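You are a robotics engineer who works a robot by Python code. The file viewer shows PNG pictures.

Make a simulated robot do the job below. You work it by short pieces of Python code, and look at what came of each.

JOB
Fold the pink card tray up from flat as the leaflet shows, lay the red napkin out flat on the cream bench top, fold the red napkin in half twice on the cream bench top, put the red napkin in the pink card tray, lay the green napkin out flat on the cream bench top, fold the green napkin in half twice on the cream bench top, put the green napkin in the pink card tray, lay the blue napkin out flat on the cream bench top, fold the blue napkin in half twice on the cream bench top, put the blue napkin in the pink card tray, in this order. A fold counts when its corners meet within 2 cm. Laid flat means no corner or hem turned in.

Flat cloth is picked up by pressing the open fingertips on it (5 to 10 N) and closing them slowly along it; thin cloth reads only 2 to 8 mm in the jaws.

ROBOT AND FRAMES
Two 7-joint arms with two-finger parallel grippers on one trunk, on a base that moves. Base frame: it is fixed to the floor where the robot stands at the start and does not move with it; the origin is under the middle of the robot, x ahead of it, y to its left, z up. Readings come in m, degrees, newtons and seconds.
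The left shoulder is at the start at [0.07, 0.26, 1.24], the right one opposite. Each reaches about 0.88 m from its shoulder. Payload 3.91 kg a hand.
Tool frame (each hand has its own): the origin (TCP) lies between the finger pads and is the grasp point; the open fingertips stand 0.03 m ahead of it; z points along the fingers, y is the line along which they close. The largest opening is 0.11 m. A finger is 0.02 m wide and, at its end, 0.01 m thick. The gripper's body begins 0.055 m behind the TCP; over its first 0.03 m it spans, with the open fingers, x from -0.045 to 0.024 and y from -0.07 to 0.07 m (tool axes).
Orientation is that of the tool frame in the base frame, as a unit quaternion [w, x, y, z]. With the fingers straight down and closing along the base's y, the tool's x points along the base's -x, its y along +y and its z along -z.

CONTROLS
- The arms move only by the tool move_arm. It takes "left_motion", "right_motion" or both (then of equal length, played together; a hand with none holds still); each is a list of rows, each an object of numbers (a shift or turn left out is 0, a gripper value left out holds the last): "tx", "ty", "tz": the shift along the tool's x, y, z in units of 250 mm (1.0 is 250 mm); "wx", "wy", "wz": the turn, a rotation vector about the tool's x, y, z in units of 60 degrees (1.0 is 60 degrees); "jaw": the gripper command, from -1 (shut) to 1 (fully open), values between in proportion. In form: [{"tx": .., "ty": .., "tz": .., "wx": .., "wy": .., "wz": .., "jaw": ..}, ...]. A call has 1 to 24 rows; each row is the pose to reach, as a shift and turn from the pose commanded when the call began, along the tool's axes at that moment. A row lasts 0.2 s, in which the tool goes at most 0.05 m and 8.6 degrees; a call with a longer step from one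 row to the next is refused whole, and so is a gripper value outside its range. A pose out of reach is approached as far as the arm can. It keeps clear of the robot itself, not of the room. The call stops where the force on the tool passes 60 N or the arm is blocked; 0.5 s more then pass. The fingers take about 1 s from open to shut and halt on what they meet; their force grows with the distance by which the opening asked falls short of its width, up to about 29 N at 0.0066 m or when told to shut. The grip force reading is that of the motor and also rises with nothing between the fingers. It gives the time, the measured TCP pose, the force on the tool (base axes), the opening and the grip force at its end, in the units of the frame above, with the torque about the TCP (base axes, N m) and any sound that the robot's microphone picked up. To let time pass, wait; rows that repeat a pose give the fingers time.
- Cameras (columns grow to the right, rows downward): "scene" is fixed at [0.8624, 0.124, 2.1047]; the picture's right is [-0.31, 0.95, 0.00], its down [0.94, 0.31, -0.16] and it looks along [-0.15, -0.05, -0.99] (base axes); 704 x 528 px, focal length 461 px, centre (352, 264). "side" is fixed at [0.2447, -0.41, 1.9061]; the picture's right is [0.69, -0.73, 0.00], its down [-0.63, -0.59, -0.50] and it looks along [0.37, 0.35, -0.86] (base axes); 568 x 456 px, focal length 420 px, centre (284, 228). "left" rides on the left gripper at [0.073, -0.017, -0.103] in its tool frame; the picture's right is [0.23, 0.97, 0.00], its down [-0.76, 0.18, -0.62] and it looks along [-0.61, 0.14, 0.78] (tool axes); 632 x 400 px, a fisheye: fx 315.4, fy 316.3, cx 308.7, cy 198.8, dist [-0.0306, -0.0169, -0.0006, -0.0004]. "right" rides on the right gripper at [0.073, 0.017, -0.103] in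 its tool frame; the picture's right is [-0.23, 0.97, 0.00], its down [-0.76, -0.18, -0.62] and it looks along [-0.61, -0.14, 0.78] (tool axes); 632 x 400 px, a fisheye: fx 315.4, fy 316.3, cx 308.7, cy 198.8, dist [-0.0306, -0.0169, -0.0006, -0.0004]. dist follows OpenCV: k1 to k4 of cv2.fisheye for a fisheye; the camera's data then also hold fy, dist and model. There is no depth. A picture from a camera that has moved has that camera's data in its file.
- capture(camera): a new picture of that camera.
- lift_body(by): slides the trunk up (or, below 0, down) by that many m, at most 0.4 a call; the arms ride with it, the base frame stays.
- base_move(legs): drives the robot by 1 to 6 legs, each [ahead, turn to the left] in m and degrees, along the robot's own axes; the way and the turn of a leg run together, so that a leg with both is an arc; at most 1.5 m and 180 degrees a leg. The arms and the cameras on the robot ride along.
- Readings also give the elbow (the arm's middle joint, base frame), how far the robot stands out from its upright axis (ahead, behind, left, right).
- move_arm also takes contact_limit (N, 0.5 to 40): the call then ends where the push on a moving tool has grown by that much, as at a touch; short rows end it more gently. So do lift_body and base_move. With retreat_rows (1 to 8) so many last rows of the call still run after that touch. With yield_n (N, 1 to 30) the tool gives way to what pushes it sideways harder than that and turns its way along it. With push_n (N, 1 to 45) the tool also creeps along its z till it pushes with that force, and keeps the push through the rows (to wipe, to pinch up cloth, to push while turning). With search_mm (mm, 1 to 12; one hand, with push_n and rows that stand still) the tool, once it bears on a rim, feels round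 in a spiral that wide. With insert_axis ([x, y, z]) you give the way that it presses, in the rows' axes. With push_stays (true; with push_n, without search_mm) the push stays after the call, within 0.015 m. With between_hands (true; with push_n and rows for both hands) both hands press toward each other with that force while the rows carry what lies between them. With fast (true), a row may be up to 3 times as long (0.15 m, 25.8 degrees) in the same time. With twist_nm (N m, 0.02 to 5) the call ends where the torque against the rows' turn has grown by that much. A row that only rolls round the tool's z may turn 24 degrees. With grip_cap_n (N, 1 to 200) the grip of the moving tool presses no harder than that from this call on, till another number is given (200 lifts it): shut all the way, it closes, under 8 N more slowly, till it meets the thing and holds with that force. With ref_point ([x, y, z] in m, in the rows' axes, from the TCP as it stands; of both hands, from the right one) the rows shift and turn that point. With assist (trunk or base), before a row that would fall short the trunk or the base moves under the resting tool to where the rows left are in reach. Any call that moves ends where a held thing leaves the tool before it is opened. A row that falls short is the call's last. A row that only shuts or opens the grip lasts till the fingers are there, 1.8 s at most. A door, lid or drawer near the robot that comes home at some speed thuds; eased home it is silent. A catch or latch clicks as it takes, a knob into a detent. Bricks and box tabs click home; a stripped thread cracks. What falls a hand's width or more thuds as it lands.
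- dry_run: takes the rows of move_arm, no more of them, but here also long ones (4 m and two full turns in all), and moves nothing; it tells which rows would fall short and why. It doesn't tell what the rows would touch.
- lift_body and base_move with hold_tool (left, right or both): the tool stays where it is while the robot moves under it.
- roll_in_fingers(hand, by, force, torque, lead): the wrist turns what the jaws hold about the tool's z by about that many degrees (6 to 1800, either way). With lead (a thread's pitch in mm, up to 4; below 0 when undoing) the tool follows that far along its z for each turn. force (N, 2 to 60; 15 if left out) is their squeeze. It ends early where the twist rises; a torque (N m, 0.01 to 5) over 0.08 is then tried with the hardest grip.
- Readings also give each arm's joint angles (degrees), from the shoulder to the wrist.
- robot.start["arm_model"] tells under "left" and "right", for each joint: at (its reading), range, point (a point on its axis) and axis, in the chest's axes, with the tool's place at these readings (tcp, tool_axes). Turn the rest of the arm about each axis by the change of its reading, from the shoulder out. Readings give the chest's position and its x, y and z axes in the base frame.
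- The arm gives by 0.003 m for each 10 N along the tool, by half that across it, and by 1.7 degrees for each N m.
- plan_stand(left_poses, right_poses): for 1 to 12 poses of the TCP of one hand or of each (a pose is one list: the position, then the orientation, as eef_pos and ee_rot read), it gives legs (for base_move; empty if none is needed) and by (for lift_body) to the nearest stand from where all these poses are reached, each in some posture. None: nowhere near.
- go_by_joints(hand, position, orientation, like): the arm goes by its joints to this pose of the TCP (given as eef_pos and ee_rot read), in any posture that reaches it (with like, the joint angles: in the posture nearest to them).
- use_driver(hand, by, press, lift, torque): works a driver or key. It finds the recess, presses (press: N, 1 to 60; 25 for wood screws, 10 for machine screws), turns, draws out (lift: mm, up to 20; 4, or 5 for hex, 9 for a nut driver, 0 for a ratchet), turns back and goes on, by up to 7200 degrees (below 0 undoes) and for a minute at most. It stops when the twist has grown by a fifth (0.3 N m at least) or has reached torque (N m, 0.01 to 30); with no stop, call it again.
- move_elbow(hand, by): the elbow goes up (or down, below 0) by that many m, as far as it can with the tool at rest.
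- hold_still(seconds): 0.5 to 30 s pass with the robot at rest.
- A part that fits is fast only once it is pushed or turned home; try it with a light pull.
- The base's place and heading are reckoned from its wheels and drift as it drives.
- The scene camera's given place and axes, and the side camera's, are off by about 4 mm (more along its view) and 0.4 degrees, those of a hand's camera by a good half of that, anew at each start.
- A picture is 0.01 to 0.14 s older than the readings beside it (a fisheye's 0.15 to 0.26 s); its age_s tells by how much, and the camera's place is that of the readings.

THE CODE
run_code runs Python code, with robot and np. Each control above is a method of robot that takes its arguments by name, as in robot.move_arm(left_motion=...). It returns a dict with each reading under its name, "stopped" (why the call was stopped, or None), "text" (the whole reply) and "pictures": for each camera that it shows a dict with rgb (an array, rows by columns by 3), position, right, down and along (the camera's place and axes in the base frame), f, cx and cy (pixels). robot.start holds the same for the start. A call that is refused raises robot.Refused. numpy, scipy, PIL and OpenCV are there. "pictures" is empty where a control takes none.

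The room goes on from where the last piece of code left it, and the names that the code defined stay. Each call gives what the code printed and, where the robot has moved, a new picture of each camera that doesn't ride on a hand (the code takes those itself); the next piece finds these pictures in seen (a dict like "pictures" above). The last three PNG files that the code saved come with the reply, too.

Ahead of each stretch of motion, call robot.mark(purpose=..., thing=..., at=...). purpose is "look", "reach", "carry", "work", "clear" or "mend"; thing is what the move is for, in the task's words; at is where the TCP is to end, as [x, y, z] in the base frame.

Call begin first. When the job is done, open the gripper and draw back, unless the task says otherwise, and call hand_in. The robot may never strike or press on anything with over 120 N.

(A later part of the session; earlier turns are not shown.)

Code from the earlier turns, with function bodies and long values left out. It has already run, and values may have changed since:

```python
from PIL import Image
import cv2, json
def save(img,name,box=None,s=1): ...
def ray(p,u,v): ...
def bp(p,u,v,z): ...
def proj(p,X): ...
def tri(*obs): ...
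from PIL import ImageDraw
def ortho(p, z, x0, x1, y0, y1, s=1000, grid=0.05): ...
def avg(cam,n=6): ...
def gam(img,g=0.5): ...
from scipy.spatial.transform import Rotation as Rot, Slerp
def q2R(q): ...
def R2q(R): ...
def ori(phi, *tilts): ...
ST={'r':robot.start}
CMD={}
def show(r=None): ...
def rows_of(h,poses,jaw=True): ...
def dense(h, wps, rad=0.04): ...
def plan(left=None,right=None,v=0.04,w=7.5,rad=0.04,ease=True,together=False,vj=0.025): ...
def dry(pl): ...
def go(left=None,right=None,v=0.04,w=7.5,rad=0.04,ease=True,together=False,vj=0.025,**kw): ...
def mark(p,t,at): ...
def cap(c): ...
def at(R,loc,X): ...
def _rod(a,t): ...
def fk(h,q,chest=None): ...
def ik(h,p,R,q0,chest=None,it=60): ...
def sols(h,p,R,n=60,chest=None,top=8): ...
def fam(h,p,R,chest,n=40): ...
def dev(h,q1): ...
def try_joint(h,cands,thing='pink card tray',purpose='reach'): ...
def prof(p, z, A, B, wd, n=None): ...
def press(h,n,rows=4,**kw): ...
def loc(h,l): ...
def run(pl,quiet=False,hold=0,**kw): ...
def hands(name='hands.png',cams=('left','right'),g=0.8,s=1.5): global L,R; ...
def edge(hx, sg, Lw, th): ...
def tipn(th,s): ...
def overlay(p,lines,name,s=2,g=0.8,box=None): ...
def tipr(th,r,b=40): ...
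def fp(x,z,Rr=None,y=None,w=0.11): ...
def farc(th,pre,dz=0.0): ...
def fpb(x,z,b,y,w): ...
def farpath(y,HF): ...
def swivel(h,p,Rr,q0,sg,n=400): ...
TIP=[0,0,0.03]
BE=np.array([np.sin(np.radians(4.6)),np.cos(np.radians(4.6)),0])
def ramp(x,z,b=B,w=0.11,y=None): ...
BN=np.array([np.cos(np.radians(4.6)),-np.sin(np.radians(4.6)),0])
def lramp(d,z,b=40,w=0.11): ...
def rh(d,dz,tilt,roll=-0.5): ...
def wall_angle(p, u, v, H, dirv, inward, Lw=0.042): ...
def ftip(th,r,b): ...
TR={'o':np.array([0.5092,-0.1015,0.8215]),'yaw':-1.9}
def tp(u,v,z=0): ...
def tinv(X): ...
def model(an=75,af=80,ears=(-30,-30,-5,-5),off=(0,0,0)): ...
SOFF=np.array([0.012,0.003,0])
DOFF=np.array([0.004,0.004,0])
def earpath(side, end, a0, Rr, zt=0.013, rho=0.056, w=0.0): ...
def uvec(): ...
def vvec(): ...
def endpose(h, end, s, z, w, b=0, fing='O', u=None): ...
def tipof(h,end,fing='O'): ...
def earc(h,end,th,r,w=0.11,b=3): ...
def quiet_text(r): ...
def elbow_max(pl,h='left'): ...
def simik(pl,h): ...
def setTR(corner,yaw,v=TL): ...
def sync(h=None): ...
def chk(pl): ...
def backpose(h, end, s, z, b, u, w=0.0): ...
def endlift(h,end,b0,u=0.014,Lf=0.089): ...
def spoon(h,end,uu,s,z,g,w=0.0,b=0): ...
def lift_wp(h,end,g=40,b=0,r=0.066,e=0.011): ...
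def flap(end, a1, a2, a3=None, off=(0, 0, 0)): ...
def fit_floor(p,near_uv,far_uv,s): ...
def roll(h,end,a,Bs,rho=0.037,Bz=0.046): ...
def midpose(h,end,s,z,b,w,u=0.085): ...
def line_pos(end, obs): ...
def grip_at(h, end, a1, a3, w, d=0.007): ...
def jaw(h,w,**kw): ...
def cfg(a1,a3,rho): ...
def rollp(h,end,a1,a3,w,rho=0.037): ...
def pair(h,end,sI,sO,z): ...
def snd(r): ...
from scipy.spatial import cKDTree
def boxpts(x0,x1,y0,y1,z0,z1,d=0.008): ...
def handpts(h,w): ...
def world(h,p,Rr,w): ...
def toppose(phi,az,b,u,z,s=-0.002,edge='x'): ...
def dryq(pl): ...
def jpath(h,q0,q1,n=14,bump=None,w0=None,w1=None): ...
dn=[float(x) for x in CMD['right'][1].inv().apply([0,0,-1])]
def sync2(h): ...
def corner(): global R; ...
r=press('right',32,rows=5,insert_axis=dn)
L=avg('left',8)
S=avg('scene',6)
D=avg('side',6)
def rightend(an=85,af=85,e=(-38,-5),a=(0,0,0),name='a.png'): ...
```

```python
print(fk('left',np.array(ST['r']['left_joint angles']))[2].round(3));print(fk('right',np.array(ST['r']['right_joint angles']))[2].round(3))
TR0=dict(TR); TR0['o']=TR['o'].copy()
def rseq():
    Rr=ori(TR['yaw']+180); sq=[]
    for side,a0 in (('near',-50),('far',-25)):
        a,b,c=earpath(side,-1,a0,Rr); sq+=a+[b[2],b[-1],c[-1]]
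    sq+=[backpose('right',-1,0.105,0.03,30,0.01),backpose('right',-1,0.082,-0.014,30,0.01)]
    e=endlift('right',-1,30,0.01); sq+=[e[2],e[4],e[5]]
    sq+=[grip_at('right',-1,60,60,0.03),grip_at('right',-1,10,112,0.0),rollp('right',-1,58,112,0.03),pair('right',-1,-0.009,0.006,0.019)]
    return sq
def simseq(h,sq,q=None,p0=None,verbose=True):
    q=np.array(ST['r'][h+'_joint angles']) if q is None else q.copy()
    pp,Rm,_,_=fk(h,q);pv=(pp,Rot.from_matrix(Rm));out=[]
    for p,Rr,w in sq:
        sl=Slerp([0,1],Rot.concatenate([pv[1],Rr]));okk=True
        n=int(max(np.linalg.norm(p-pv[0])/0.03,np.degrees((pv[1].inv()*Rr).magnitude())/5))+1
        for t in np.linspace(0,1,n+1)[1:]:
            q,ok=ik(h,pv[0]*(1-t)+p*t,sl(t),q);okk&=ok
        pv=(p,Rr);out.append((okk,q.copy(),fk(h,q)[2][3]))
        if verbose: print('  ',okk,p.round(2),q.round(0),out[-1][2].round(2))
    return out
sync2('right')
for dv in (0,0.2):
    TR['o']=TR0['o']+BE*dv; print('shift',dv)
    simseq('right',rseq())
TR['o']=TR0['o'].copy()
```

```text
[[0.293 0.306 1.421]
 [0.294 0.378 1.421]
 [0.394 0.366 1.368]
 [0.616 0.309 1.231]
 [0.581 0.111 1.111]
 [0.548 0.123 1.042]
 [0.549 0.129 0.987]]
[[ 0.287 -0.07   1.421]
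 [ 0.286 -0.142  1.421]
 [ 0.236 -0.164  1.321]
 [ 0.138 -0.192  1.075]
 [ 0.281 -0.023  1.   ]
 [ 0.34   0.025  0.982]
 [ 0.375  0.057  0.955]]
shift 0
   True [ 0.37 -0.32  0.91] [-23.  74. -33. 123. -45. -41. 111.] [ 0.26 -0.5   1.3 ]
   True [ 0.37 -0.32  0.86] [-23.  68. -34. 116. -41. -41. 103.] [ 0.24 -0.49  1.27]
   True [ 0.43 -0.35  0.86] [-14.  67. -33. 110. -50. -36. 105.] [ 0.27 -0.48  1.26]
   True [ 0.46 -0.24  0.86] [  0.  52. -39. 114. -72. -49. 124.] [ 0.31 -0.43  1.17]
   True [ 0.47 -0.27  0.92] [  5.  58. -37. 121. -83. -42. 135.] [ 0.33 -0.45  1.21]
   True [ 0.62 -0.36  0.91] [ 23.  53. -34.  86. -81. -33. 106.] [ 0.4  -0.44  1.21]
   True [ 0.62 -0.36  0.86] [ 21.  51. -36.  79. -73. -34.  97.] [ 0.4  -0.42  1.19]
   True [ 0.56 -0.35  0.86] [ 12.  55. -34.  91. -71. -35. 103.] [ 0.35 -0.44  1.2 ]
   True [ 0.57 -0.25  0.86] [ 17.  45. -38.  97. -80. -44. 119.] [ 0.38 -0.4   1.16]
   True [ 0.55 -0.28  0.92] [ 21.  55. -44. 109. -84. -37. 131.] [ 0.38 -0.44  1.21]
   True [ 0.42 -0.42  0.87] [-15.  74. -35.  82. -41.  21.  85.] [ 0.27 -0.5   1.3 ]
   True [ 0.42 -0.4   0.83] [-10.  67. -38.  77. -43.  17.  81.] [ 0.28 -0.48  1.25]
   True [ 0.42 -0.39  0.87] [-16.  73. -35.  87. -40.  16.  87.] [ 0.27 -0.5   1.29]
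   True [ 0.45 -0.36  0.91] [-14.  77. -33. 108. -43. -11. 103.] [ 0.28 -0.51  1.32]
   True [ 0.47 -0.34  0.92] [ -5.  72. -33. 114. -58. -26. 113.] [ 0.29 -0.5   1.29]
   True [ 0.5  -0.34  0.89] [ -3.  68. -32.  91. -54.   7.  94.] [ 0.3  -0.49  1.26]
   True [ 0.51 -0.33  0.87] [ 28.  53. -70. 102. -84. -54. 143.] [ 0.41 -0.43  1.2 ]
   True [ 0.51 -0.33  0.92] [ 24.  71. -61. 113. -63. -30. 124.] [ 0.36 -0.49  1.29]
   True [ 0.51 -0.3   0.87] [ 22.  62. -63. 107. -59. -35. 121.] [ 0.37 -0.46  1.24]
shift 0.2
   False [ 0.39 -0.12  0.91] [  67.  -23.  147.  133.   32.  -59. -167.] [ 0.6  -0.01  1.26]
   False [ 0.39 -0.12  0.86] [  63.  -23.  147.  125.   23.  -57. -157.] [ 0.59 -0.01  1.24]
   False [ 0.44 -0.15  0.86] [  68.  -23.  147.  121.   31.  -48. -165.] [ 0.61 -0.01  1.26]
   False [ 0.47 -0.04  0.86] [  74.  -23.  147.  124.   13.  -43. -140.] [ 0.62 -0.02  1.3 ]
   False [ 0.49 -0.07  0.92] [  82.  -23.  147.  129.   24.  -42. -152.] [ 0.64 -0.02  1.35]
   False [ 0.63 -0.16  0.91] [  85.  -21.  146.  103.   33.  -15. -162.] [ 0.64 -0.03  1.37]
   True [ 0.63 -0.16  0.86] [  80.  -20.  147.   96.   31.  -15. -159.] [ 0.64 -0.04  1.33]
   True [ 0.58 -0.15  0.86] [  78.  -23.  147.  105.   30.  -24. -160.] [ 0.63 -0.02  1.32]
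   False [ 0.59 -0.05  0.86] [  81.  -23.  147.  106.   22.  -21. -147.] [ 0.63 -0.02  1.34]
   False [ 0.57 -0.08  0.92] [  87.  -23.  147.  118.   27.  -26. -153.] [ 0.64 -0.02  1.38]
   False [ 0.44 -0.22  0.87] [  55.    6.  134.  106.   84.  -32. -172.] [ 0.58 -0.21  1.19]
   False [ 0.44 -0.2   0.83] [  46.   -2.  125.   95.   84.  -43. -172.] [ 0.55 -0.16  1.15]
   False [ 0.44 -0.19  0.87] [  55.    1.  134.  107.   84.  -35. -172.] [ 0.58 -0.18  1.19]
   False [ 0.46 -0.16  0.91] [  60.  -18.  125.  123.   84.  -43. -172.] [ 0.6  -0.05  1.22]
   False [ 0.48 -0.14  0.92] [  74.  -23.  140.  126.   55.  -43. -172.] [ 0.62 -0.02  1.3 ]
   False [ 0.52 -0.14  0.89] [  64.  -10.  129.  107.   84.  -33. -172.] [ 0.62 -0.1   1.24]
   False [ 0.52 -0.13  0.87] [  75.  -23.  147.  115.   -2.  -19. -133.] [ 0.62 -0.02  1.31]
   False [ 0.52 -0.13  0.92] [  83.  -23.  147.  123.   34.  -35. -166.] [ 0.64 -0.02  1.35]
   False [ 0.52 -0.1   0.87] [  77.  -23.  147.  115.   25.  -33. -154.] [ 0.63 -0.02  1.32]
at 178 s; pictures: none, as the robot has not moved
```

```python
def topR(phi,az,b,u,z,s=-0.003):
    a=np.radians(az+TR['yaw']);d=np.array([np.cos(a),np.sin(a),0]); Rr=ori(phi,(np.cross([0,0,1],d),b))
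    c=[np.array(x) for x in ([.009,0,.03],[-.009,0,.03],[0,.008,.03],[0,-.008,.03])]
    lo=min(c,key=lambda x:Rr.apply(x)[2])
    return (at(Rr,lo,tp(u,-s,z)),Rr,0.0)
ch0=list(ST['r']['chest position'])
def lower(h,q,dz):
    pp,Rm,_,_=fk(h,q);c=np.array(ST['r']['chest position'])
    for t in np.linspace(0,1,11)[1:]: q,ok=ik(h,pp,Rot.from_matrix(Rm),q,c+[0,0,dz*t])
    return q
sq=rseq(); hold=(at(ori(TR['yaw']),TIP,tp(0.095,0.235,0.03)),ori(TR['yaw']),0.11)
qr=simseq('right',sq[:1])[-1][1]; ql=simseq('left',[hold])[-1][1]
for dz in (-0.15,-0.22):
    qr2=lower('right',qr,dz);ql2=lower('left',ql,dz)
    ST['r']['chest position']=list(np.array(ch0)+[0,0,dz]);print('dz',dz,ql2.round(0))
    o=simseq('right',sq,qr2,verbose=False);print([x[0] for x in o],'j5',[round(x[1][4]) for x in o],'j6',[round(x[1][5]) for x in o],'j4',max(x[1][3] for x in o),o[-1][2])
    pin=midpose('right',-1,-0.001,0.002,-7,0.009,0.07);Rt=cKDTree(world('right',*pin))
    for az,b in ((50,50),(50,57),(70,55),(40,45)):
      for dphi in (0,-90):
        phi=az+TR['yaw']+dphi; f=topR(phi,az,b,0.15,0.046)
        o=simseq('left',[f],ql2,verbose=False)[-1]
        print('   ',az,b,round(phi),o[0],o[1].round(0),o[2].round(2),'clear %.3f'%Rt.query(world('left',*f))[0].min())
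    ST['r']['chest position']=ch0
```

```text
True [ 0.37 -0.32  0.91] [-23.  74. -33. 123. -45. -41. 111.] [ 0.26 -0.5   1.3 ]
   False [ 0.54 -0.07  0.88] [ 44. -23. -86.  45. -74. -46. -30.] [0.53 0.2  1.18]
dz -0.15 [  73.  -23. -103.   77.  -84.  -13.   11.]
[False, False, True, True, False, True, True, True, True, True, True, True, True, True, True, True, False, True, True] j5 [-40, -47, -64, -84, -83, -78, -72, -70, -77, -83, -40, -30, -37, -53, -68, -46, -84, -73, -63] j6 [-36, -38, -28, -34, -22, -10, -13, -17, -22, -16, 23, 19, 18, -3, -13, 14, -33, -15, -24] j4 144.0 [ 0.4266 -0.4932  1.2415]
    50 50 45 False [  70.  -23. -119.   23.  -41.   49.   41.] [0.6  0.2  1.14] clear 0.007
    50 50 -45 False [  71.  -23. -120.   26.  -39.   49.  -46.] [0.61 0.2  1.15] clear 0.011
    50 57 45 False [  59.  -23. -121.    2.  -60.   65.   20.] [0.57 0.2  1.08] clear 0.015
    50 57 -45 False [  59.  -23. -124.    2.  -55.   66.  -66.] [0.57 0.2  1.08] clear 0.020
    70 55 65 False [  67.  -23. -115.   37.  -21.   28.   64.] [0.6  0.2  1.13] clear 0.002
    70 55 -25 False [  67.  -23. -115.   37.  -22.   28.  -27.] [0.6  0.2  1.13] clear 0.003
    40 45 35 False [  67.  -23. -147.   11.   -2.   69.   76.] [0.6  0.21 1.12] clear 0.008
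    40 45 -55 False [  70.  -23. -142.   15.  -19.   67.  -29.] [0.6  0.21 1.13] clear 0.012
dz -0.22 [  84.  -23. -101.   85.  -84.   -3.   19.]
[False, False, False, False, False, False, True, True, True, True, True, True, True, True, True, True, False, False, True] j5 [-9, -7, -8, -12, -13, -12, -11, -10, -23, -26, -10, -13, -11, -20, -27, -20, -46, -43, -37] j6 [-30, -36, -25, -36, -23, 7, 4, -5, -13, -8, 30, 23, 24, 4, -6, 21, -28, -7, -18] j4 144.0 [ 0.4802 -0.4457  1.3191]
    50 50 45 False [  82.  -23. -132.   34.   -6.   53.   79.] [0.62 0.2  1.13] clear 0.007
    50 50 -45 False [  77.  -23. -100.   26.  -57.   42.  -58.] [0.62 0.2  1.12] clear 0.011
    50 57 45 False [  76.  -23. -104.   27.  -50.   50.   34.] [0.62 0.2  1.11] clear 0.015
    50 57 -45 False [  76.  -23. -117.   28.  -27.   55.  -34.] [0.61 0.2  1.1 ] clear 0.020
    70 55 65 False [  74.  -23. -105.   46.  -28.   24.   65.] [0.61 0.2  1.1 ] clear 0.002
    70 55 -25 False [  74.  -23. -104.   46.  -29.   23.  -26.] [0.61 0.2  1.1 ] clear 0.003
    40 45 35 False [  83.  -23. -116.   29.  -50.   55.   37.] [0.63 0.2  1.15] clear 0.008
    40 45 -55 False [  82.  -23. -117.   27.  -48.   56.  -52.] [0.62 0.2  1.14] clear 0.012
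at 178 s; pictures: none, as the robot has not moved
```

```python
ax0=np.array(ST['r']['chest axes']).copy()
def setchest(turn=0,dz=0,dxy=(0,0)):
    Rz=Rot.from_euler('z',turn,degrees=True).as_matrix()
    ST['r']['chest axes']=(Rz@ax0.T).T.tolist(); ST['r']['chest position']=list(np.array(ch0)+[dxy[0],dxy[1],dz])
qR=np.array(ST['r']['right_joint angles']);qL=np.array(ST['r']['left_joint angles'])
upR=(np.array(ST['r']['right_eef_pos'])+[0.02,-0.08,0.04],q2R(ST['r']['right_ee_rot']),0); upL=(np.array(ST['r']['left_eef_pos'])+[0.02,0,0.07],ori(-5),0.06)
qR1=simseq('right',[upR])[-1][1];qL1=simseq('left',[upL])[-1][1]
for turn in (-30,-40,-50):
    setchest(turn);print('turn',turn,fk('right',qR1)[0].round(2),fk('left',qL1)[0].round(2))
    o=simseq('right',sq,qR1,verbose=False);print([int(x[0]) for x in o],'\n j5',[round(x[1][4]) for x in o],'\n j6',[round(x[1][5]) for x in o],'j4',max(x[1][3] for x in o),o[0][2].round(2),o[-1][2].round(2))
    Rh=ori(-5+turn*0.5);hold=(at(Rh,TIP,tp(0.095,0.235,0.0)),Rh,0.11)
    ql2=simseq('left',[hold],qL1)[-1][1]
    for az,b in ((50,50),(50,57),(60,57)):
      for dphi in (0,-90):
        phi=az+TR['yaw']+dphi; f=topR(phi,az,b,0.15,0.046)
        o=simseq('left',[f],ql2,verbose=False)[-1]
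        print('   ',az,b,round(phi),o[0],o[1].round(0),o[2].round(2),'clear %.3f'%Rt.query(world('left',*f))[0].min())
    for az,b in ((130,57),(140,55)):
      for dphi in (0,-90,-180):
        phi=az+TR['yaw']+dphi; f=topR(phi,az,b,0.03,0.046)
        o=simseq('left',[f],ql2,verbose=False)[-1]
        print('  near ',az,b,round(phi),o[0],o[1].round(0),o[2].round(2))
setchest()
```

```text
True [0.48 0.05 0.93] [-27.  23. -42. 117.   5. -23.  -1.] [ 0.15 -0.27  1.09]
   True [0.57 0.14 0.92] [  70.    1. -116.   99.  -68.  -24.    5.] [0.64 0.35 1.28]
turn -30 [ 0.41 -0.07  0.93] [ 0.54 -0.04  0.92]
[1, 1, 1, 1, 1, 1, 1, 1, 1, 1, 1, 1, 1, 1, 1, 1, 1, 1, 1] 
 j5 [-84, -75, -76, -83, -84, -72, -65, -68, -72, -82, -73, -68, -71, -74, -79, -74, -83, -83, -75] 
 j6 [-39, -41, -38, -45, -34, -21, -18, -25, -32, -32, 11, 11, 7, -15, -25, 3, -53, -31, -35] j4 107.48197691335236 [ 0.17 -0.44  1.2 ] [ 0.3  -0.4   1.19]
   True [ 0.54 -0.07  0.85] [  61.   -3. -116.   79.  -61.  -24.    4.] [0.67 0.1  1.23]
    50 50 45 False [  56.  -19. -135.   16.    0.   48.   69.] [0.58 0.04 1.21] clear 0.007
    50 50 -45 False [  56.  -19. -135.   16.    0.   48.  -21.] [0.58 0.04 1.21] clear 0.011
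    50 57 45 False [  57.  -12. -126.   22.    0.   45.   63.] [0.61 0.06 1.21] clear 0.015
    50 57 -45 False [  57.  -12. -126.   22.    1.   44.  -27.] [0.62 0.06 1.21] clear 0.020
    60 57 55 True [ 51. -17. -95.  13. -30.  38.  29.] [0.58 0.04 1.2 ] clear 0.004
    60 57 -35 True [  53.  -12. -110.   27.  -13.   36.  -40.] [0.61 0.07 1.19] clear 0.013
  near  130 57 125 True [  22.  -19. -103.   54.   46.  -46.   42.] [0.45 0.11 1.1 ]
  near  130 57 35 False [  47.  -23. -133.   61.    9.  -68.   19.] [0.53 0.04 1.17]
  near  130 57 -55 False [  48.  -23. -134.   62.    4.  -69.  -66.] [0.53 0.04 1.18]
  near  140 55 135 False [  25.  -23. -111.   46.   46.  -59.   56.] [0.44 0.09 1.11]
  near  140 55 45 False [  42.  -23. -126.   55.    7.  -73.   18.] [0.51 0.05 1.16]
  near  140 55 -45 False [  42.  -23. -127.   56.    4.  -74.  -69.] [0.51 0.05 1.16]
turn -40 [ 0.38 -0.1   0.93] [ 0.5  -0.09  0.92]
[1, 1, 1, 1, 1, 1, 0, 1, 1, 1, 1, 1, 1, 1, 1, 1, 1, 1, 1] 
 j5 [-84, -76, -74, -80, -84, -63, -40, -56, -60, -65, -55, -51, -55, -59, -62, -59, -69, -66, -61] 
 j6 [-37, -39, -35, -42, -33, 12, 37, -1, -10, -12, 34, 35, 27, 0, -11, 25, -33, -14, -17] j4 98.60785847887163 [ 0.16 -0.42  1.2 ] [ 0.32 -0.38  1.25]
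   True [ 0.54 -0.07  0.85] [  62.    6. -117.   89.  -59.  -28.    8.] [0.7  0.07 1.23]
    50 50 45 True [ 53.  -1. -86.  35. -41.  23.  24.] [0.65 0.04 1.2 ] clear 0.007
    50 50 -45 True [  59.    1. -110.   44.  -19.   29.  -42.] [0.67 0.04 1.22] clear 0.011
    50 57 45 True [ 52.  -2. -87.  28. -38.  34.  21.] [0.64 0.04 1.19] clear 0.015
    50 57 -45 True [  56.    1. -109.   38.  -14.   37.  -43.] [0.66 0.05 1.2 ] clear 0.020
    60 57 55 True [ 46.   6. -79.  48. -31.  16.  29.] [0.66 0.09 1.16] clear 0.004
    60 57 -35 True [  54.    7. -106.   52.   -8.   22.  -37.] [0.68 0.08 1.19] clear 0.013
  near  130 57 125 True [  24.  -13. -102.   60.   56.  -52.   39.] [0.48 0.09 1.09]
  near  130 57 35 True [  51.  -17. -132.   69.    3.  -77.   30.] [ 0.55 -0.    1.18]
  near  130 57 -55 False [  55.  -23. -135.   67.  -29.  -74.  -25.] [ 0.54 -0.03  1.21]
  near  140 55 135 True [  27.  -18. -109.   53.   57.  -64.   51.] [0.46 0.06 1.11]
  near  140 55 45 True [  47.  -20. -123.   63.  -15.  -81.   43.] [ 0.53 -0.01  1.17]
  near  140 55 -45 False [  50.  -23. -124.   60.  -34.  -78.  -27.] [ 0.52 -0.02  1.19]
turn -50 [ 0.34 -0.12  0.93] [ 0.46 -0.13  0.92]
[1, 1, 1, 1, 1, 0, 0, 0, 0, 0, 0, 0, 0, 0, 0, 0, 0, 0, 0] 
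 j5 [-84, -76, -73, -78, -84, 0, 0, 12, 8, 12, 42, 43, 42, 36, 25, 35, -15, 15, 15] 
 j6 [-36, -37, -33, -40, -34, -67, -59, -115, -115, -115, -115, -115, -115, -115, -115, -115, -115, -115, -115] j4 108.66860624543966 [ 0.15 -0.39  1.2 ] [-0.11 -0.19  1.09]
   True [ 0.54 -0.07  0.85] [  61.   16. -118.   98.  -57.  -32.   10.] [0.73 0.03 1.23]
    50 50 45 True [ 50.  17. -84.  58. -33.  14.  34.] [0.71 0.06 1.19] clear 0.007
    50 50 -45 True [  59.   17. -108.   61.  -14.   19.  -38.] [0.73 0.04 1.22] clear 0.011
    50 57 45 True [ 48.  17. -82.  54. -30.  22.  31.] [0.71 0.07 1.18] clear 0.015
    50 57 -45 True [  55.   18. -107.   57.   -8.   26.  -40.] [0.72 0.05 1.2 ] clear 0.020
    60 57 55 True [ 43.  21. -80.  65. -22.  11.  38.] [0.71 0.1  1.16] clear 0.004
    60 57 -35 True [  53.   21. -106.   66.   -2.   13.  -34.] [0.73 0.07 1.2 ] clear 0.013
  near  130 57 125 True [ 24.  -7. -99.  66.  67. -55.  34.] [0.5  0.07 1.08]
  near  130 57 35 True [  52.   -9. -129.   77.    0.  -84.   36.] [ 0.58 -0.04  1.18]
  near  130 57 -55 True [  57.  -23. -136.   68.  -61.  -73.   12.] [ 0.51 -0.09  1.22]
  near  140 55 135 True [  28.  -13. -108.   58.   71.  -69.   44.] [0.48 0.03 1.1 ]
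  near  140 55 45 True [  48.  -11. -116.   71.  -21.  -88.   51.] [ 0.55 -0.04  1.17]
  near  140 55 -45 False [  52.  -23. -125.   60.  -67.  -76.   11.] [ 0.5  -0.08  1.2 ]
at 178 s; pictures: none, as the robot has not moved
```

```python
sync2('right');sync2('left');CMD['left'][2]=0.0095
pR=CMD['right'][0];pL=CMD['left'][0]
mark('clear','pink card tray',pR+[0,-0.08,0.045])
pl=plan(right=[(pR+[0,-0.002,0.016],None,0.0),(pR+[-0.005,-0.05,0.028],None,0.0),(pR+[0.0,-0.10,0.05],None,0.0)],
        left=[(pL+[0,0,0.002],None,0.02),(pL+[0.003,0,0.03],ori(-5,(uvec(),3)),0.04),(pL+[0.02,0,0.085],ori(-5),0.11)],together=True,vj=0.02)
print(dryq(pl))
run(pl,grip_cap_n=200);sync()
mark('reach','pink card tray',[0.52,-0.08,0.93])
r=robot.base_move(legs=[[0.0,-38]]);ST['r']=r;sync();show();print(quiet_text(r),r['robot x, y, heading'],r['chest position'])
```

```text
every row is in reach
t 180.6 stopped None {}
left [0.5699 0.1454 0.9373] z [-0.004  0.002 -1.   ] phi -4.9 F [0.2, -1.1, -0.1] w 0.1098 g 0.1 
    q [71.1, 0.7, -115.2, 101.9, -68.9, -23.3, 7.0] el [0.6528, 0.3505, 1.2876]
right [0.4637 0.0349 0.9249] z [ 0.623  0.569 -0.537] phi -138.6 F [-0.2, -0.7, -0.1] w 0.0 g 22.2 
    q [-29.4, 26.3, -41.2, 119.7, 5.1, -23.4, -0.8] el [0.1348, -0.2891, 1.1044]
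t 182.9 stopped None {}
left [ 0.5138 -0.0722  0.9361] z [-0.003  0.003 -1.   ] phi -42.8 F [1.4, 0.3, -0.5] w 0.1098 g 0.1 
    q [71.1, 0.7, -115.2, 101.9, -68.9, -23.4, 7.0] el [0.6996, 0.0372, 1.2861]
right [ 0.3605 -0.0938  0.924 ] z [ 0.841  0.067 -0.536] phi -176.4 F [-0.2, 0.3, 0.9] w 0.0 g 22.5 
    q [-29.5, 26.3, -41.2, 119.7, 5.2, -23.3, -0.9] el [-0.0972, -0.1507, 1.1045]
[] [0.2238, 0.1177, -38.9] [0.2239, 0.121, 1.4202]
at 183 s; pictures: scene, side
```

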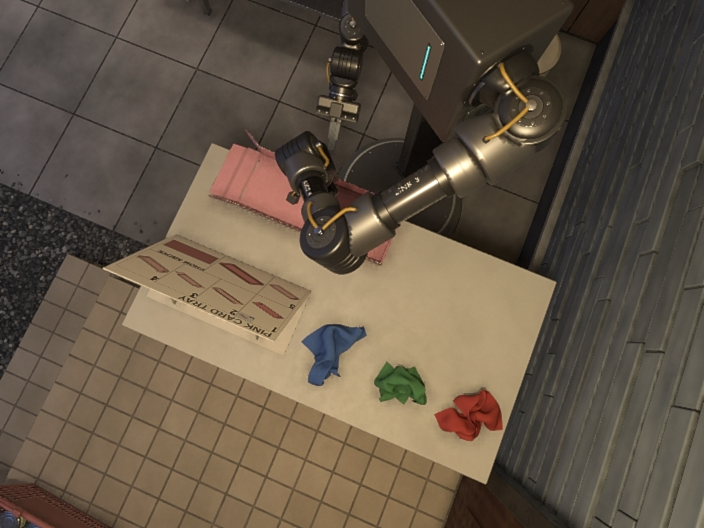

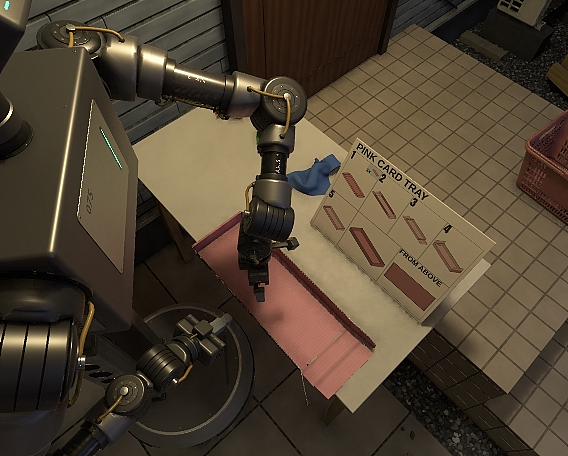

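```python
mark('reach','pink card tray',[0.514,-0.072,0.88])
r=robot.lift_body(by=-0.055);ST['r']=r;sync();show()
ch0=list(ST['r']['chest position']);ax0=np.array(ST['r']['chest axes']).copy()
L=avg('left',4);R=avg('right',4)
def handov(an=85,af=85,e=(-31,-5),a=(0,0,0),name='h.png',cams=('left','right')):
    m=[l for l in model(an,af,(e[0],90,e[1],90))]+flap(-1,*a)
    ims=[overlay(L if c=='left' else R,m,None,2,0.7) for c in cams]
    Image.fromarray(np.vstack([np.array(i) for i in ims])).save(name)
handov()
```

```text
t 184.2 stopped None {}
left [ 0.5128 -0.072   0.8811] z [-0.003  0.003 -1.   ] phi -42.8 F [0.3, 1.0, -0.2] w 0.1098 g 0.1 
    q [71.1, 0.8, -115.1, 102.0, -69.0, -23.4, 7.0] el [0.7005, 0.0396, 1.2306]
right [ 0.3613 -0.0938  0.8709] z [ 0.841  0.065 -0.537] phi -176.3 F [0.8, -0.1, 0.3] w 0.0 g 22.1 
    q [-29.5, 26.4, -41.1, 119.8, 5.1, -23.4, -0.9] el [-0.0978, -0.1486, 1.0534]
at 184 s; pictures: scene, side, h.png
```

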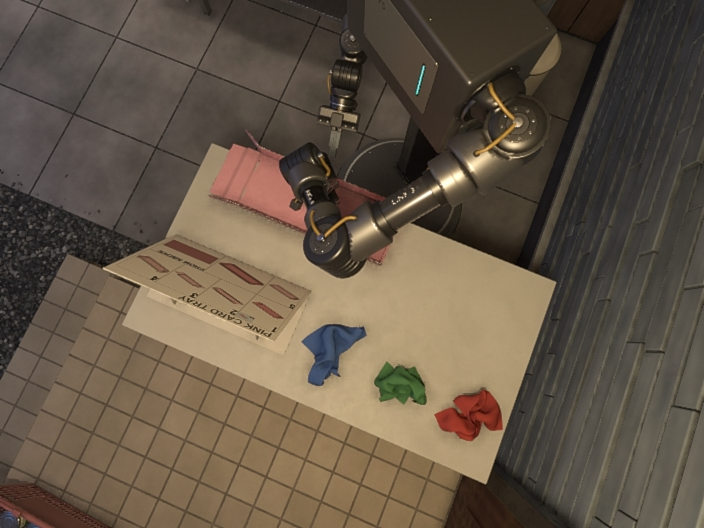

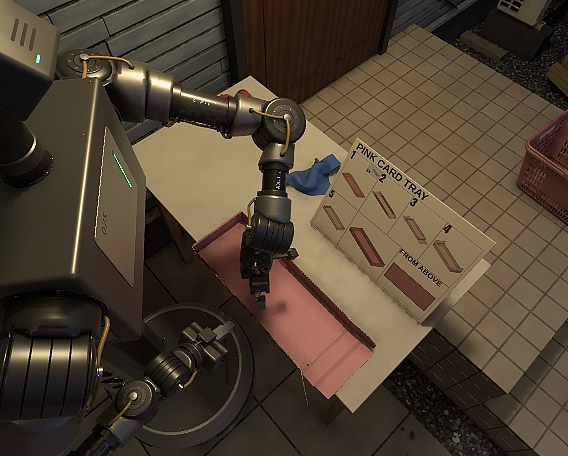

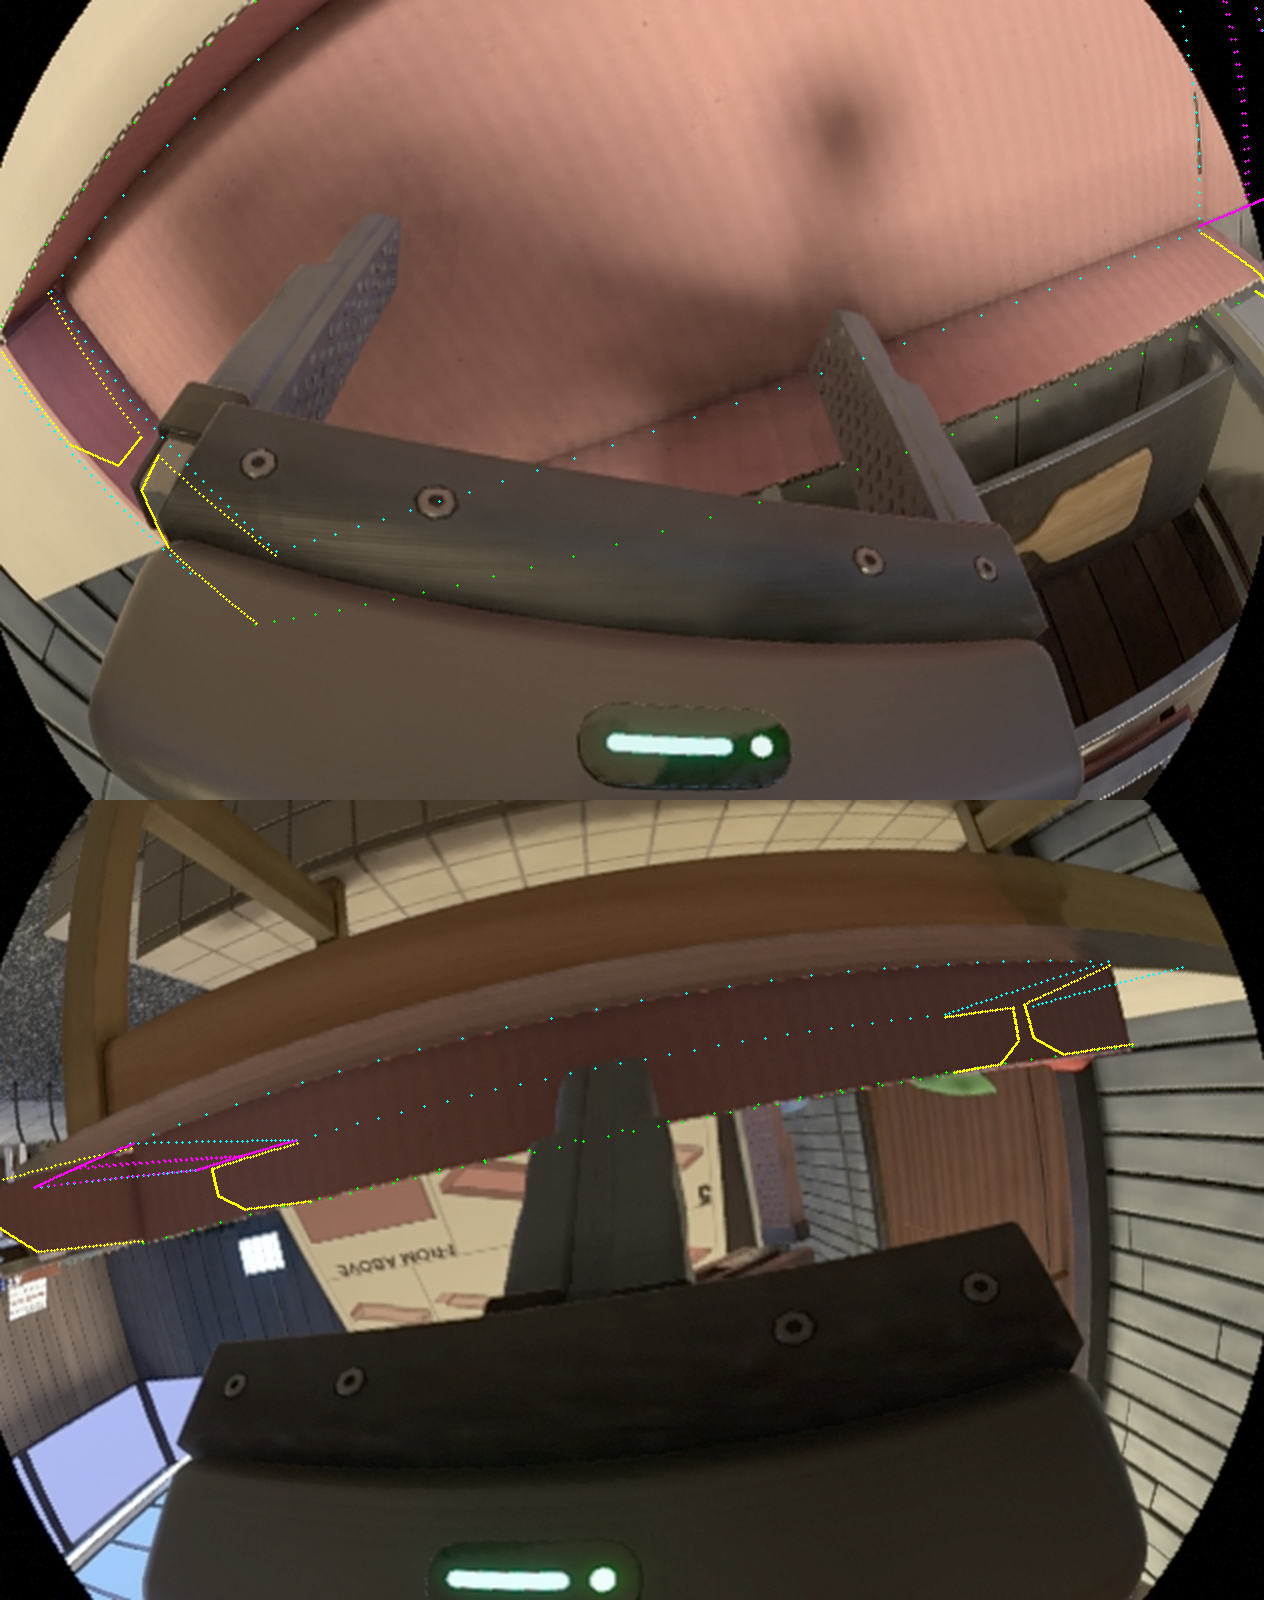

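```python
TR['o']=TR0['o']+0.0035*uvec()-0.002*vvec()
Rr=ori(TR['yaw']+180)
aN,bN,cN=earpath('near',-1,-56,Rr)
Rh=ori(-35); hold=(at(Rh,TIP,tp(0.095,0.235,0.003)),Rh,0.11)
pl=plan(left=[hold],right=[(aN[1][0]+[-0.005,0.08,0.015],ori(178,('y',-15)),0.0),aN[1]])
print(simik(pl,'right')[1],[round(tinv(x[0]+x[1].apply(TIP))[0],3) for x in pl['right']])
t=dryq(pl);print(t)
o=simseq('right',[(aN[1][0]+[-0.005,0.08,0.015],ori(178,('y',-15)),0.0)]+rseq()[1:],verbose=False);print([int(x[0]) for x in o],'\n j5',[round(x[1][4]) for x in o],'\n j6',[round(x[1][5]) for x in o],'\n j4',[round(x[1][3]) for x in o])
```

```text
[ 47.  37. -76. 104. -84. -35. 117.] [np.float64(-0.057), np.float64(-0.056), np.float64(-0.055), np.float64(-0.055), np.float64(-0.054), np.float64(-0.054), np.float64(-0.053), np.float64(-0.051), np.float64(-0.05), np.float64(-0.049)]
every row is in reach
[1, 1, 1, 1, 1, 1, 1, 1, 1, 1, 1, 1, 1, 1, 1, 1, 1, 1, 1] 
 j5 [-84, -84, -83, -84, -84, -73, -68, -71, -75, -83, -75, -71, -74, -77, -81, -76, -84, -81, -76] 
 j6 [-53, -35, -32, -34, -24, -8, -5, -17, -23, -22, 15, 15, 11, -8, -18, 9, -40, -20, -24] 
 j4 [121, 103, 91, 95, 99, 42, 30, 58, 66, 78, 56, 52, 63, 85, 91, 60, 78, 85, 81]
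at 184 s; pictures: scene, side
```

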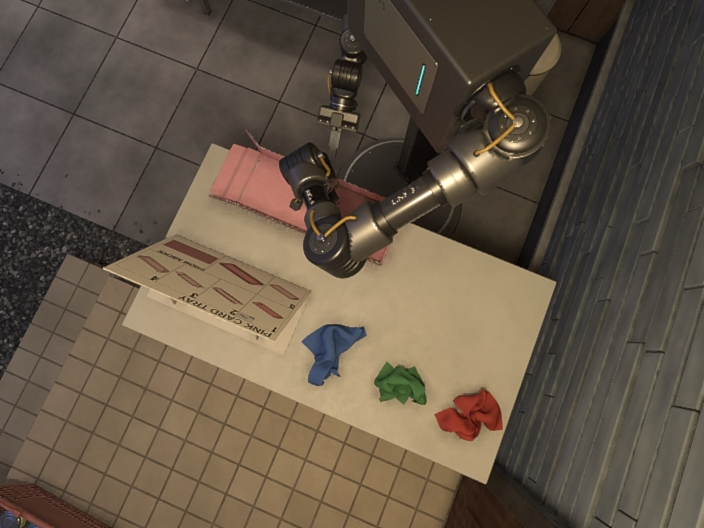

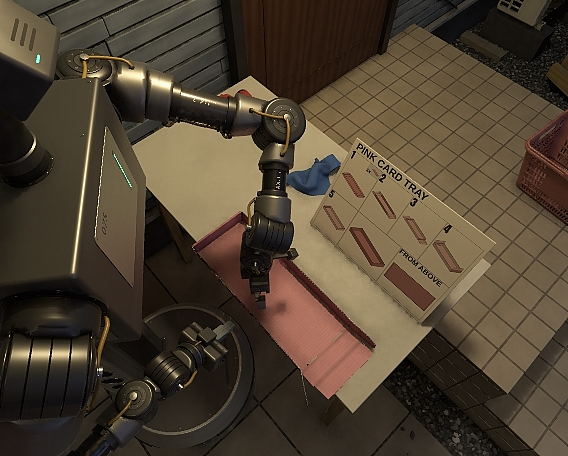

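```python
mark('reach','pink card tray',aN[1][0])
run(pl,quiet=True)
press('left',20,rows=4,push_stays=True);show()
L=avg('left',4);R=avg('right',4);handov()
```

```text
>> stops so far: 2, the hardest at 84 N
t 188.0 stopped None {}
left [ 0.5416 -0.0685  0.8514] z [ 0.002 -0.001 -1.   ] phi -35.2 F [1.8, 3.1, 20.4] w 0.1095 g 0.0 
    q [68.4, 4.5, -115.7, 96.4, -65.0, -24.3, 4.9] el [0.7119, 0.0612, 1.2141]
right [ 0.3732 -0.3214  0.8639] z [ 0.006 -0.    -1.   ] phi 174.8 F [0.1, -0.7, 0.1] w 0.0 g 22.7 
    q [49.7, 38.2, -80.4, 104.2, -80.3, -33.9, 116.6] el [0.175, -0.4425, 1.1643]
at 188 s; pictures: scene, side, h.png
```

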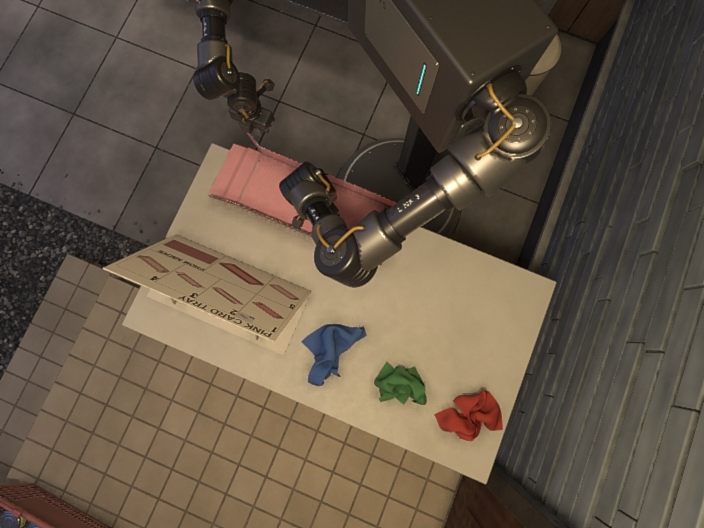

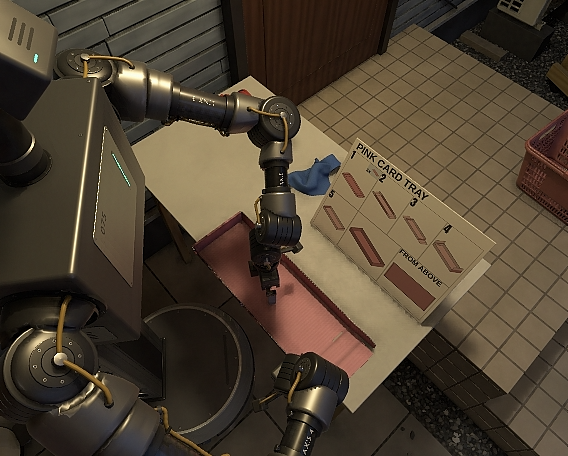

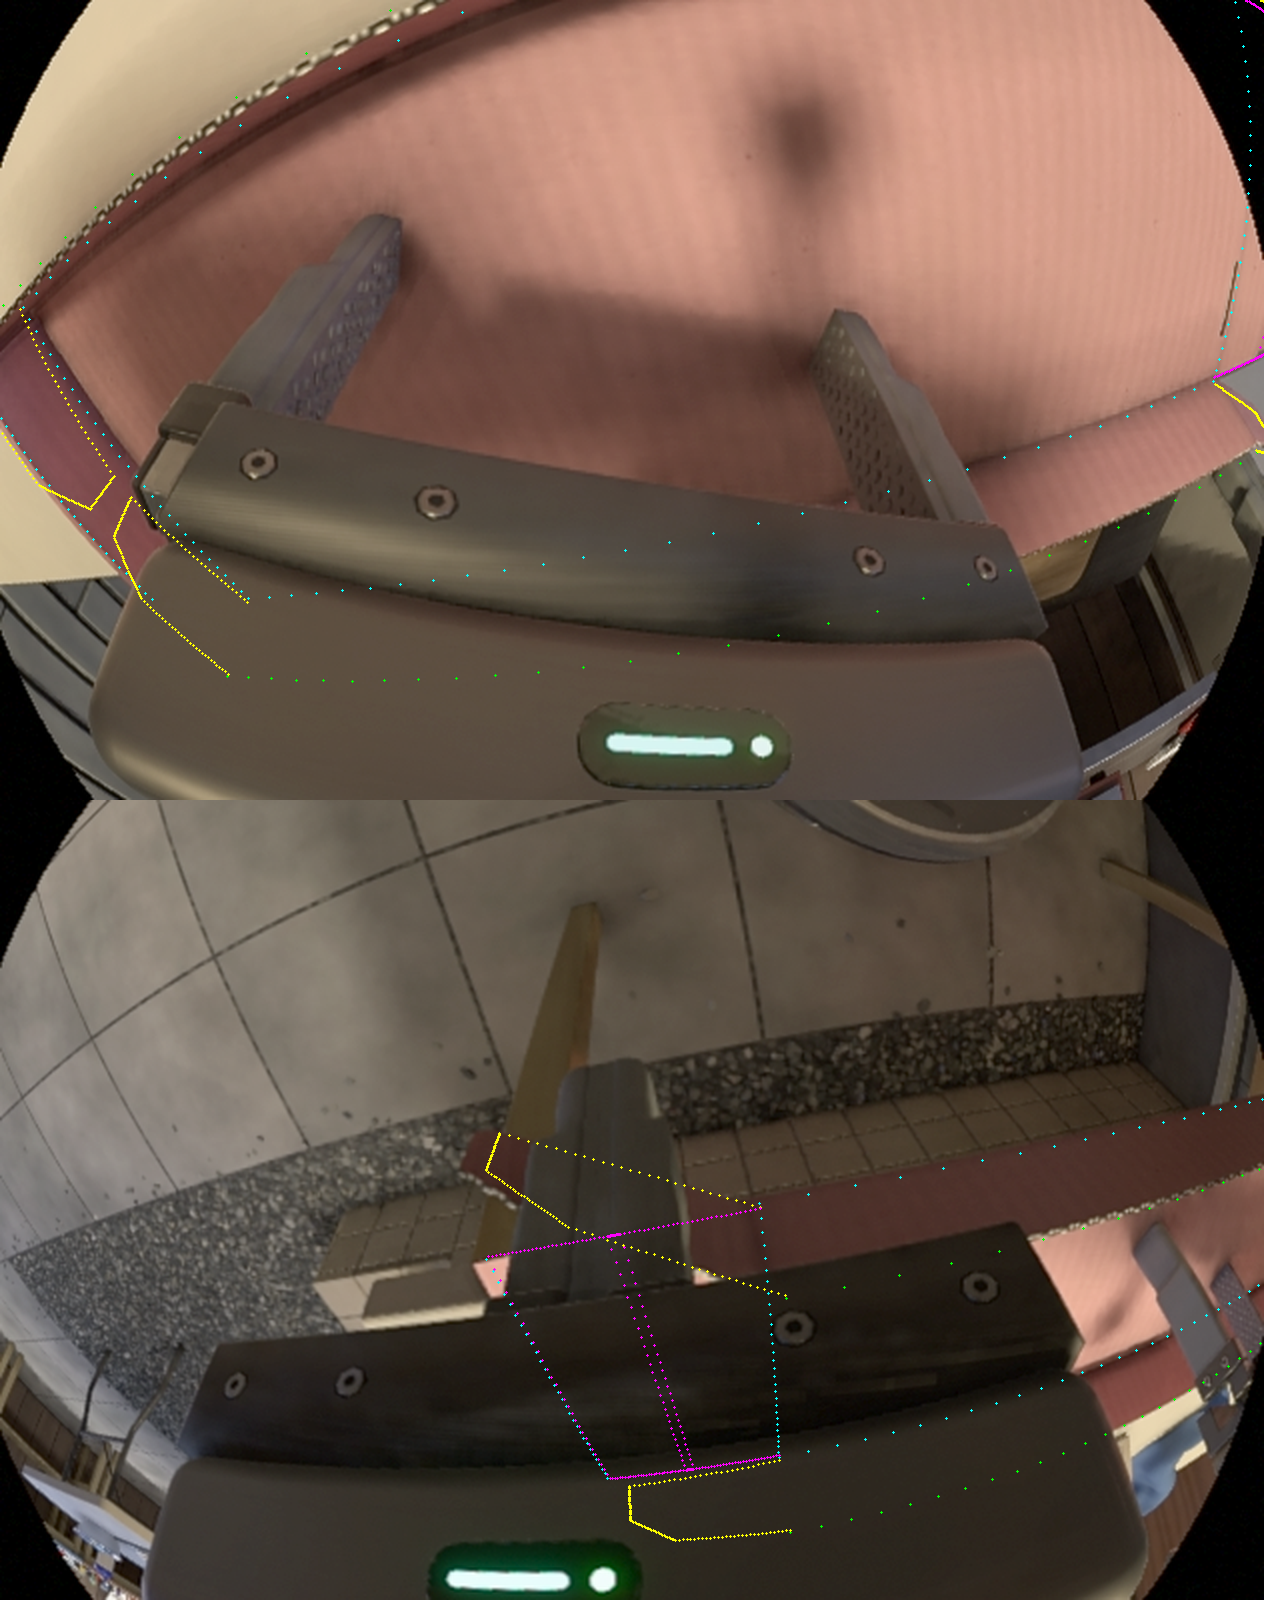

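```python
TR['o']=TR['o']-0.002*vvec()
aN,bN,cN=earpath('near',-1,-56,Rr); aF,bF,cF=earpath('far',-1,-29,Rr)
pl=plan(right=bN,v=0.028,rad=0.01); t=dryq(pl);print(t)
if 'every row' in t:
    mark('work','pink card tray',bN[-1][0]); r=run(pl,hold=1)
    pl=plan(right=cN+aF,v=0.035,rad=0.015); t=dryq(pl);print(t,[tinv(x[0]+x[1].apply(TIP)).round(3).tolist() for x in pl['right']])
    if 'every row' in t and not r['stopped']:
        mark('reach','pink card tray',aF[-1][0]); run(pl)
    R=avg('right',4);handov(90,88,(80,-5),cams=('right',))
```

```text
every row is in reach
t 190.9 stopped None {}
left [ 0.5416 -0.0686  0.8514] z [ 0.002 -0.001 -1.   ] phi -35.2 F [1.4, 2.3, 19.7] w 0.1095 g 0.0 
    q [68.4, 4.5, -115.7, 96.3, -64.9, -24.4, 4.9] el [0.7126, 0.0609, 1.2118]
right [ 0.4582 -0.2487  0.8632] z [ 0.006 -0.    -1.   ] phi 174.7 F [0.5, 0.3, -0.1] w 0.0 g 21.9 
    q [65.4, 20.3, -104.1, 97.5, -69.7, -25.8, 131.9] el [0.3065, -0.4126, 1.2088]
every row is in reach [[0.035, 0.044, 0.026], [0.043, 0.032, 0.054], [0.065, 0.018, 0.065], [0.093, 0.004, 0.063], [0.121, -0.009, 0.061], [0.149, -0.023, 0.059], [0.177, -0.037, 0.057], [0.201, -0.049, 0.046], [0.201, -0.049, 0.024], [0.201, -0.049, 0.013]]
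t 193.4 stopped None {}
left [ 0.5416 -0.0687  0.8514] z [ 0. -0. -1.] phi -35.2 F [-0.1, 3.1, 19.7] w 0.1095 g 0.0 
    q [68.3, 4.5, -115.7, 96.2, -64.9, -24.4, 4.8] el [0.7106, 0.0631, 1.2137]
right [ 0.6209 -0.3641  0.8651] z [-0.002  0.    -1.   ] phi 174.8 F [-0.9, 0.4, 0.1] w 0.0 g 22.6 
    q [71.1, -1.9, -112.4, 32.5, -62.4, 7.0, 96.2] el [0.4161, -0.3118, 1.2343]
at 193 s; pictures: scene, side, h.png
```

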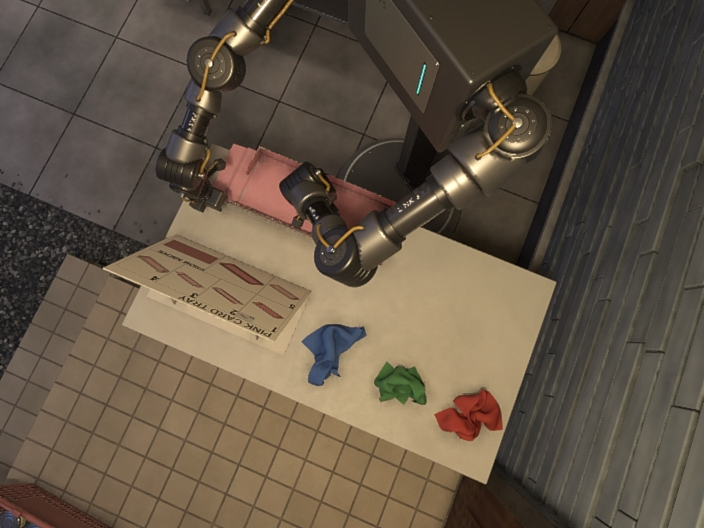

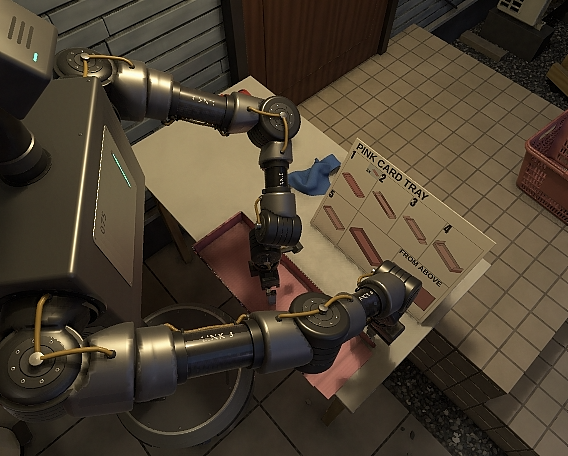

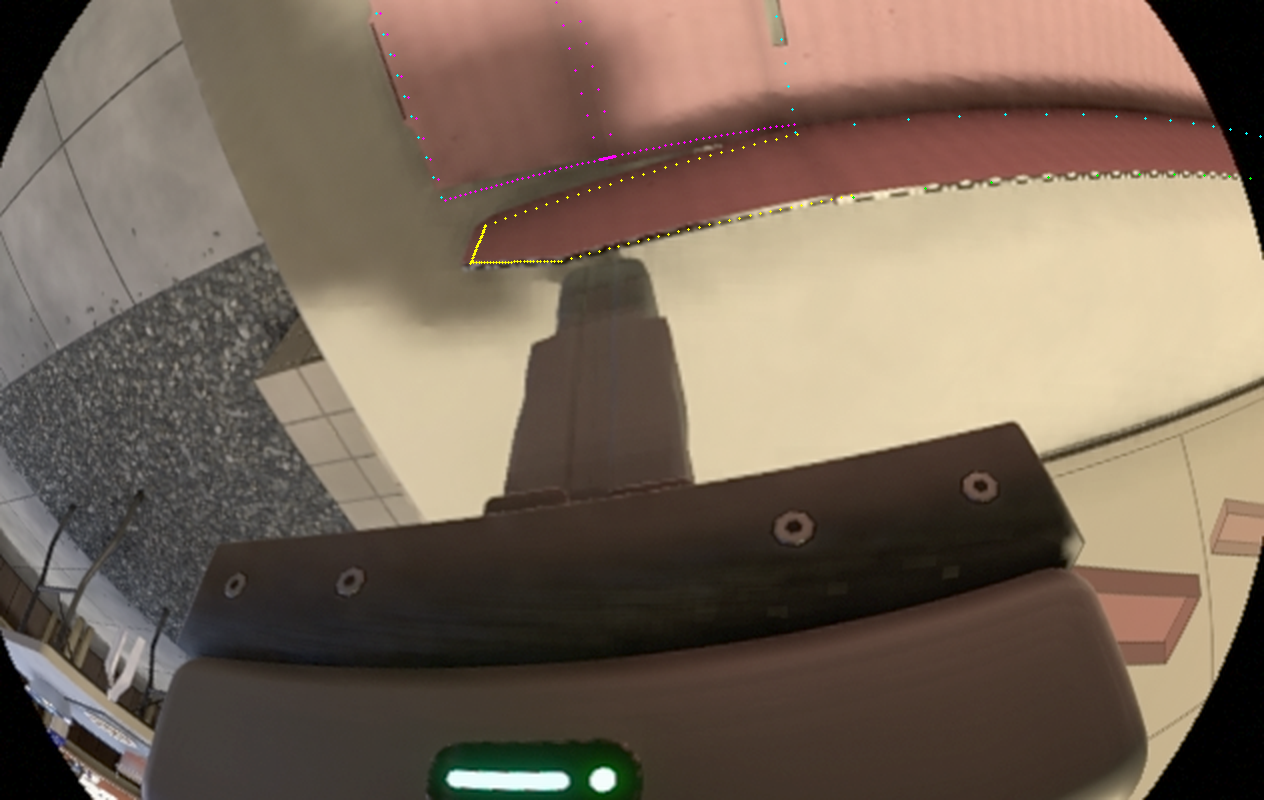

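```python
R=avg('right',8)
vs=np.arange(-0.1,0.02,0.0002);us=np.arange(0.125,0.185,0.0002)
X=np.array([[tp(u,v,0) for v in vs] for u in us]);uv=proj(R,X).astype(np.float32)
im=cv2.remap(R['rgb'],uv[...,0]-.5,uv[...,1]-.5,cv2.INTER_CUBIC);im=Image.fromarray(gam(im,0.8)).resize((len(vs)*2,len(us)*2));d=ImageDraw.Draw(im)
for v in np.arange(-0.1,0.02,0.01): c=(v+0.1)*1e4; d.line([(c,0),(c,25)],fill='cyan');d.text((c+2,25),'%.2f'%v,fill='yellow')
for u in np.arange(0.13,0.185,0.01): c=(u-0.125)*1e4; d.line([(0,c),(25,c)],fill='cyan');d.text((27,c),'%.2f'%u,fill='yellow')
im.save('a.png')
```

```text
at 193 s; pictures: a.png
```

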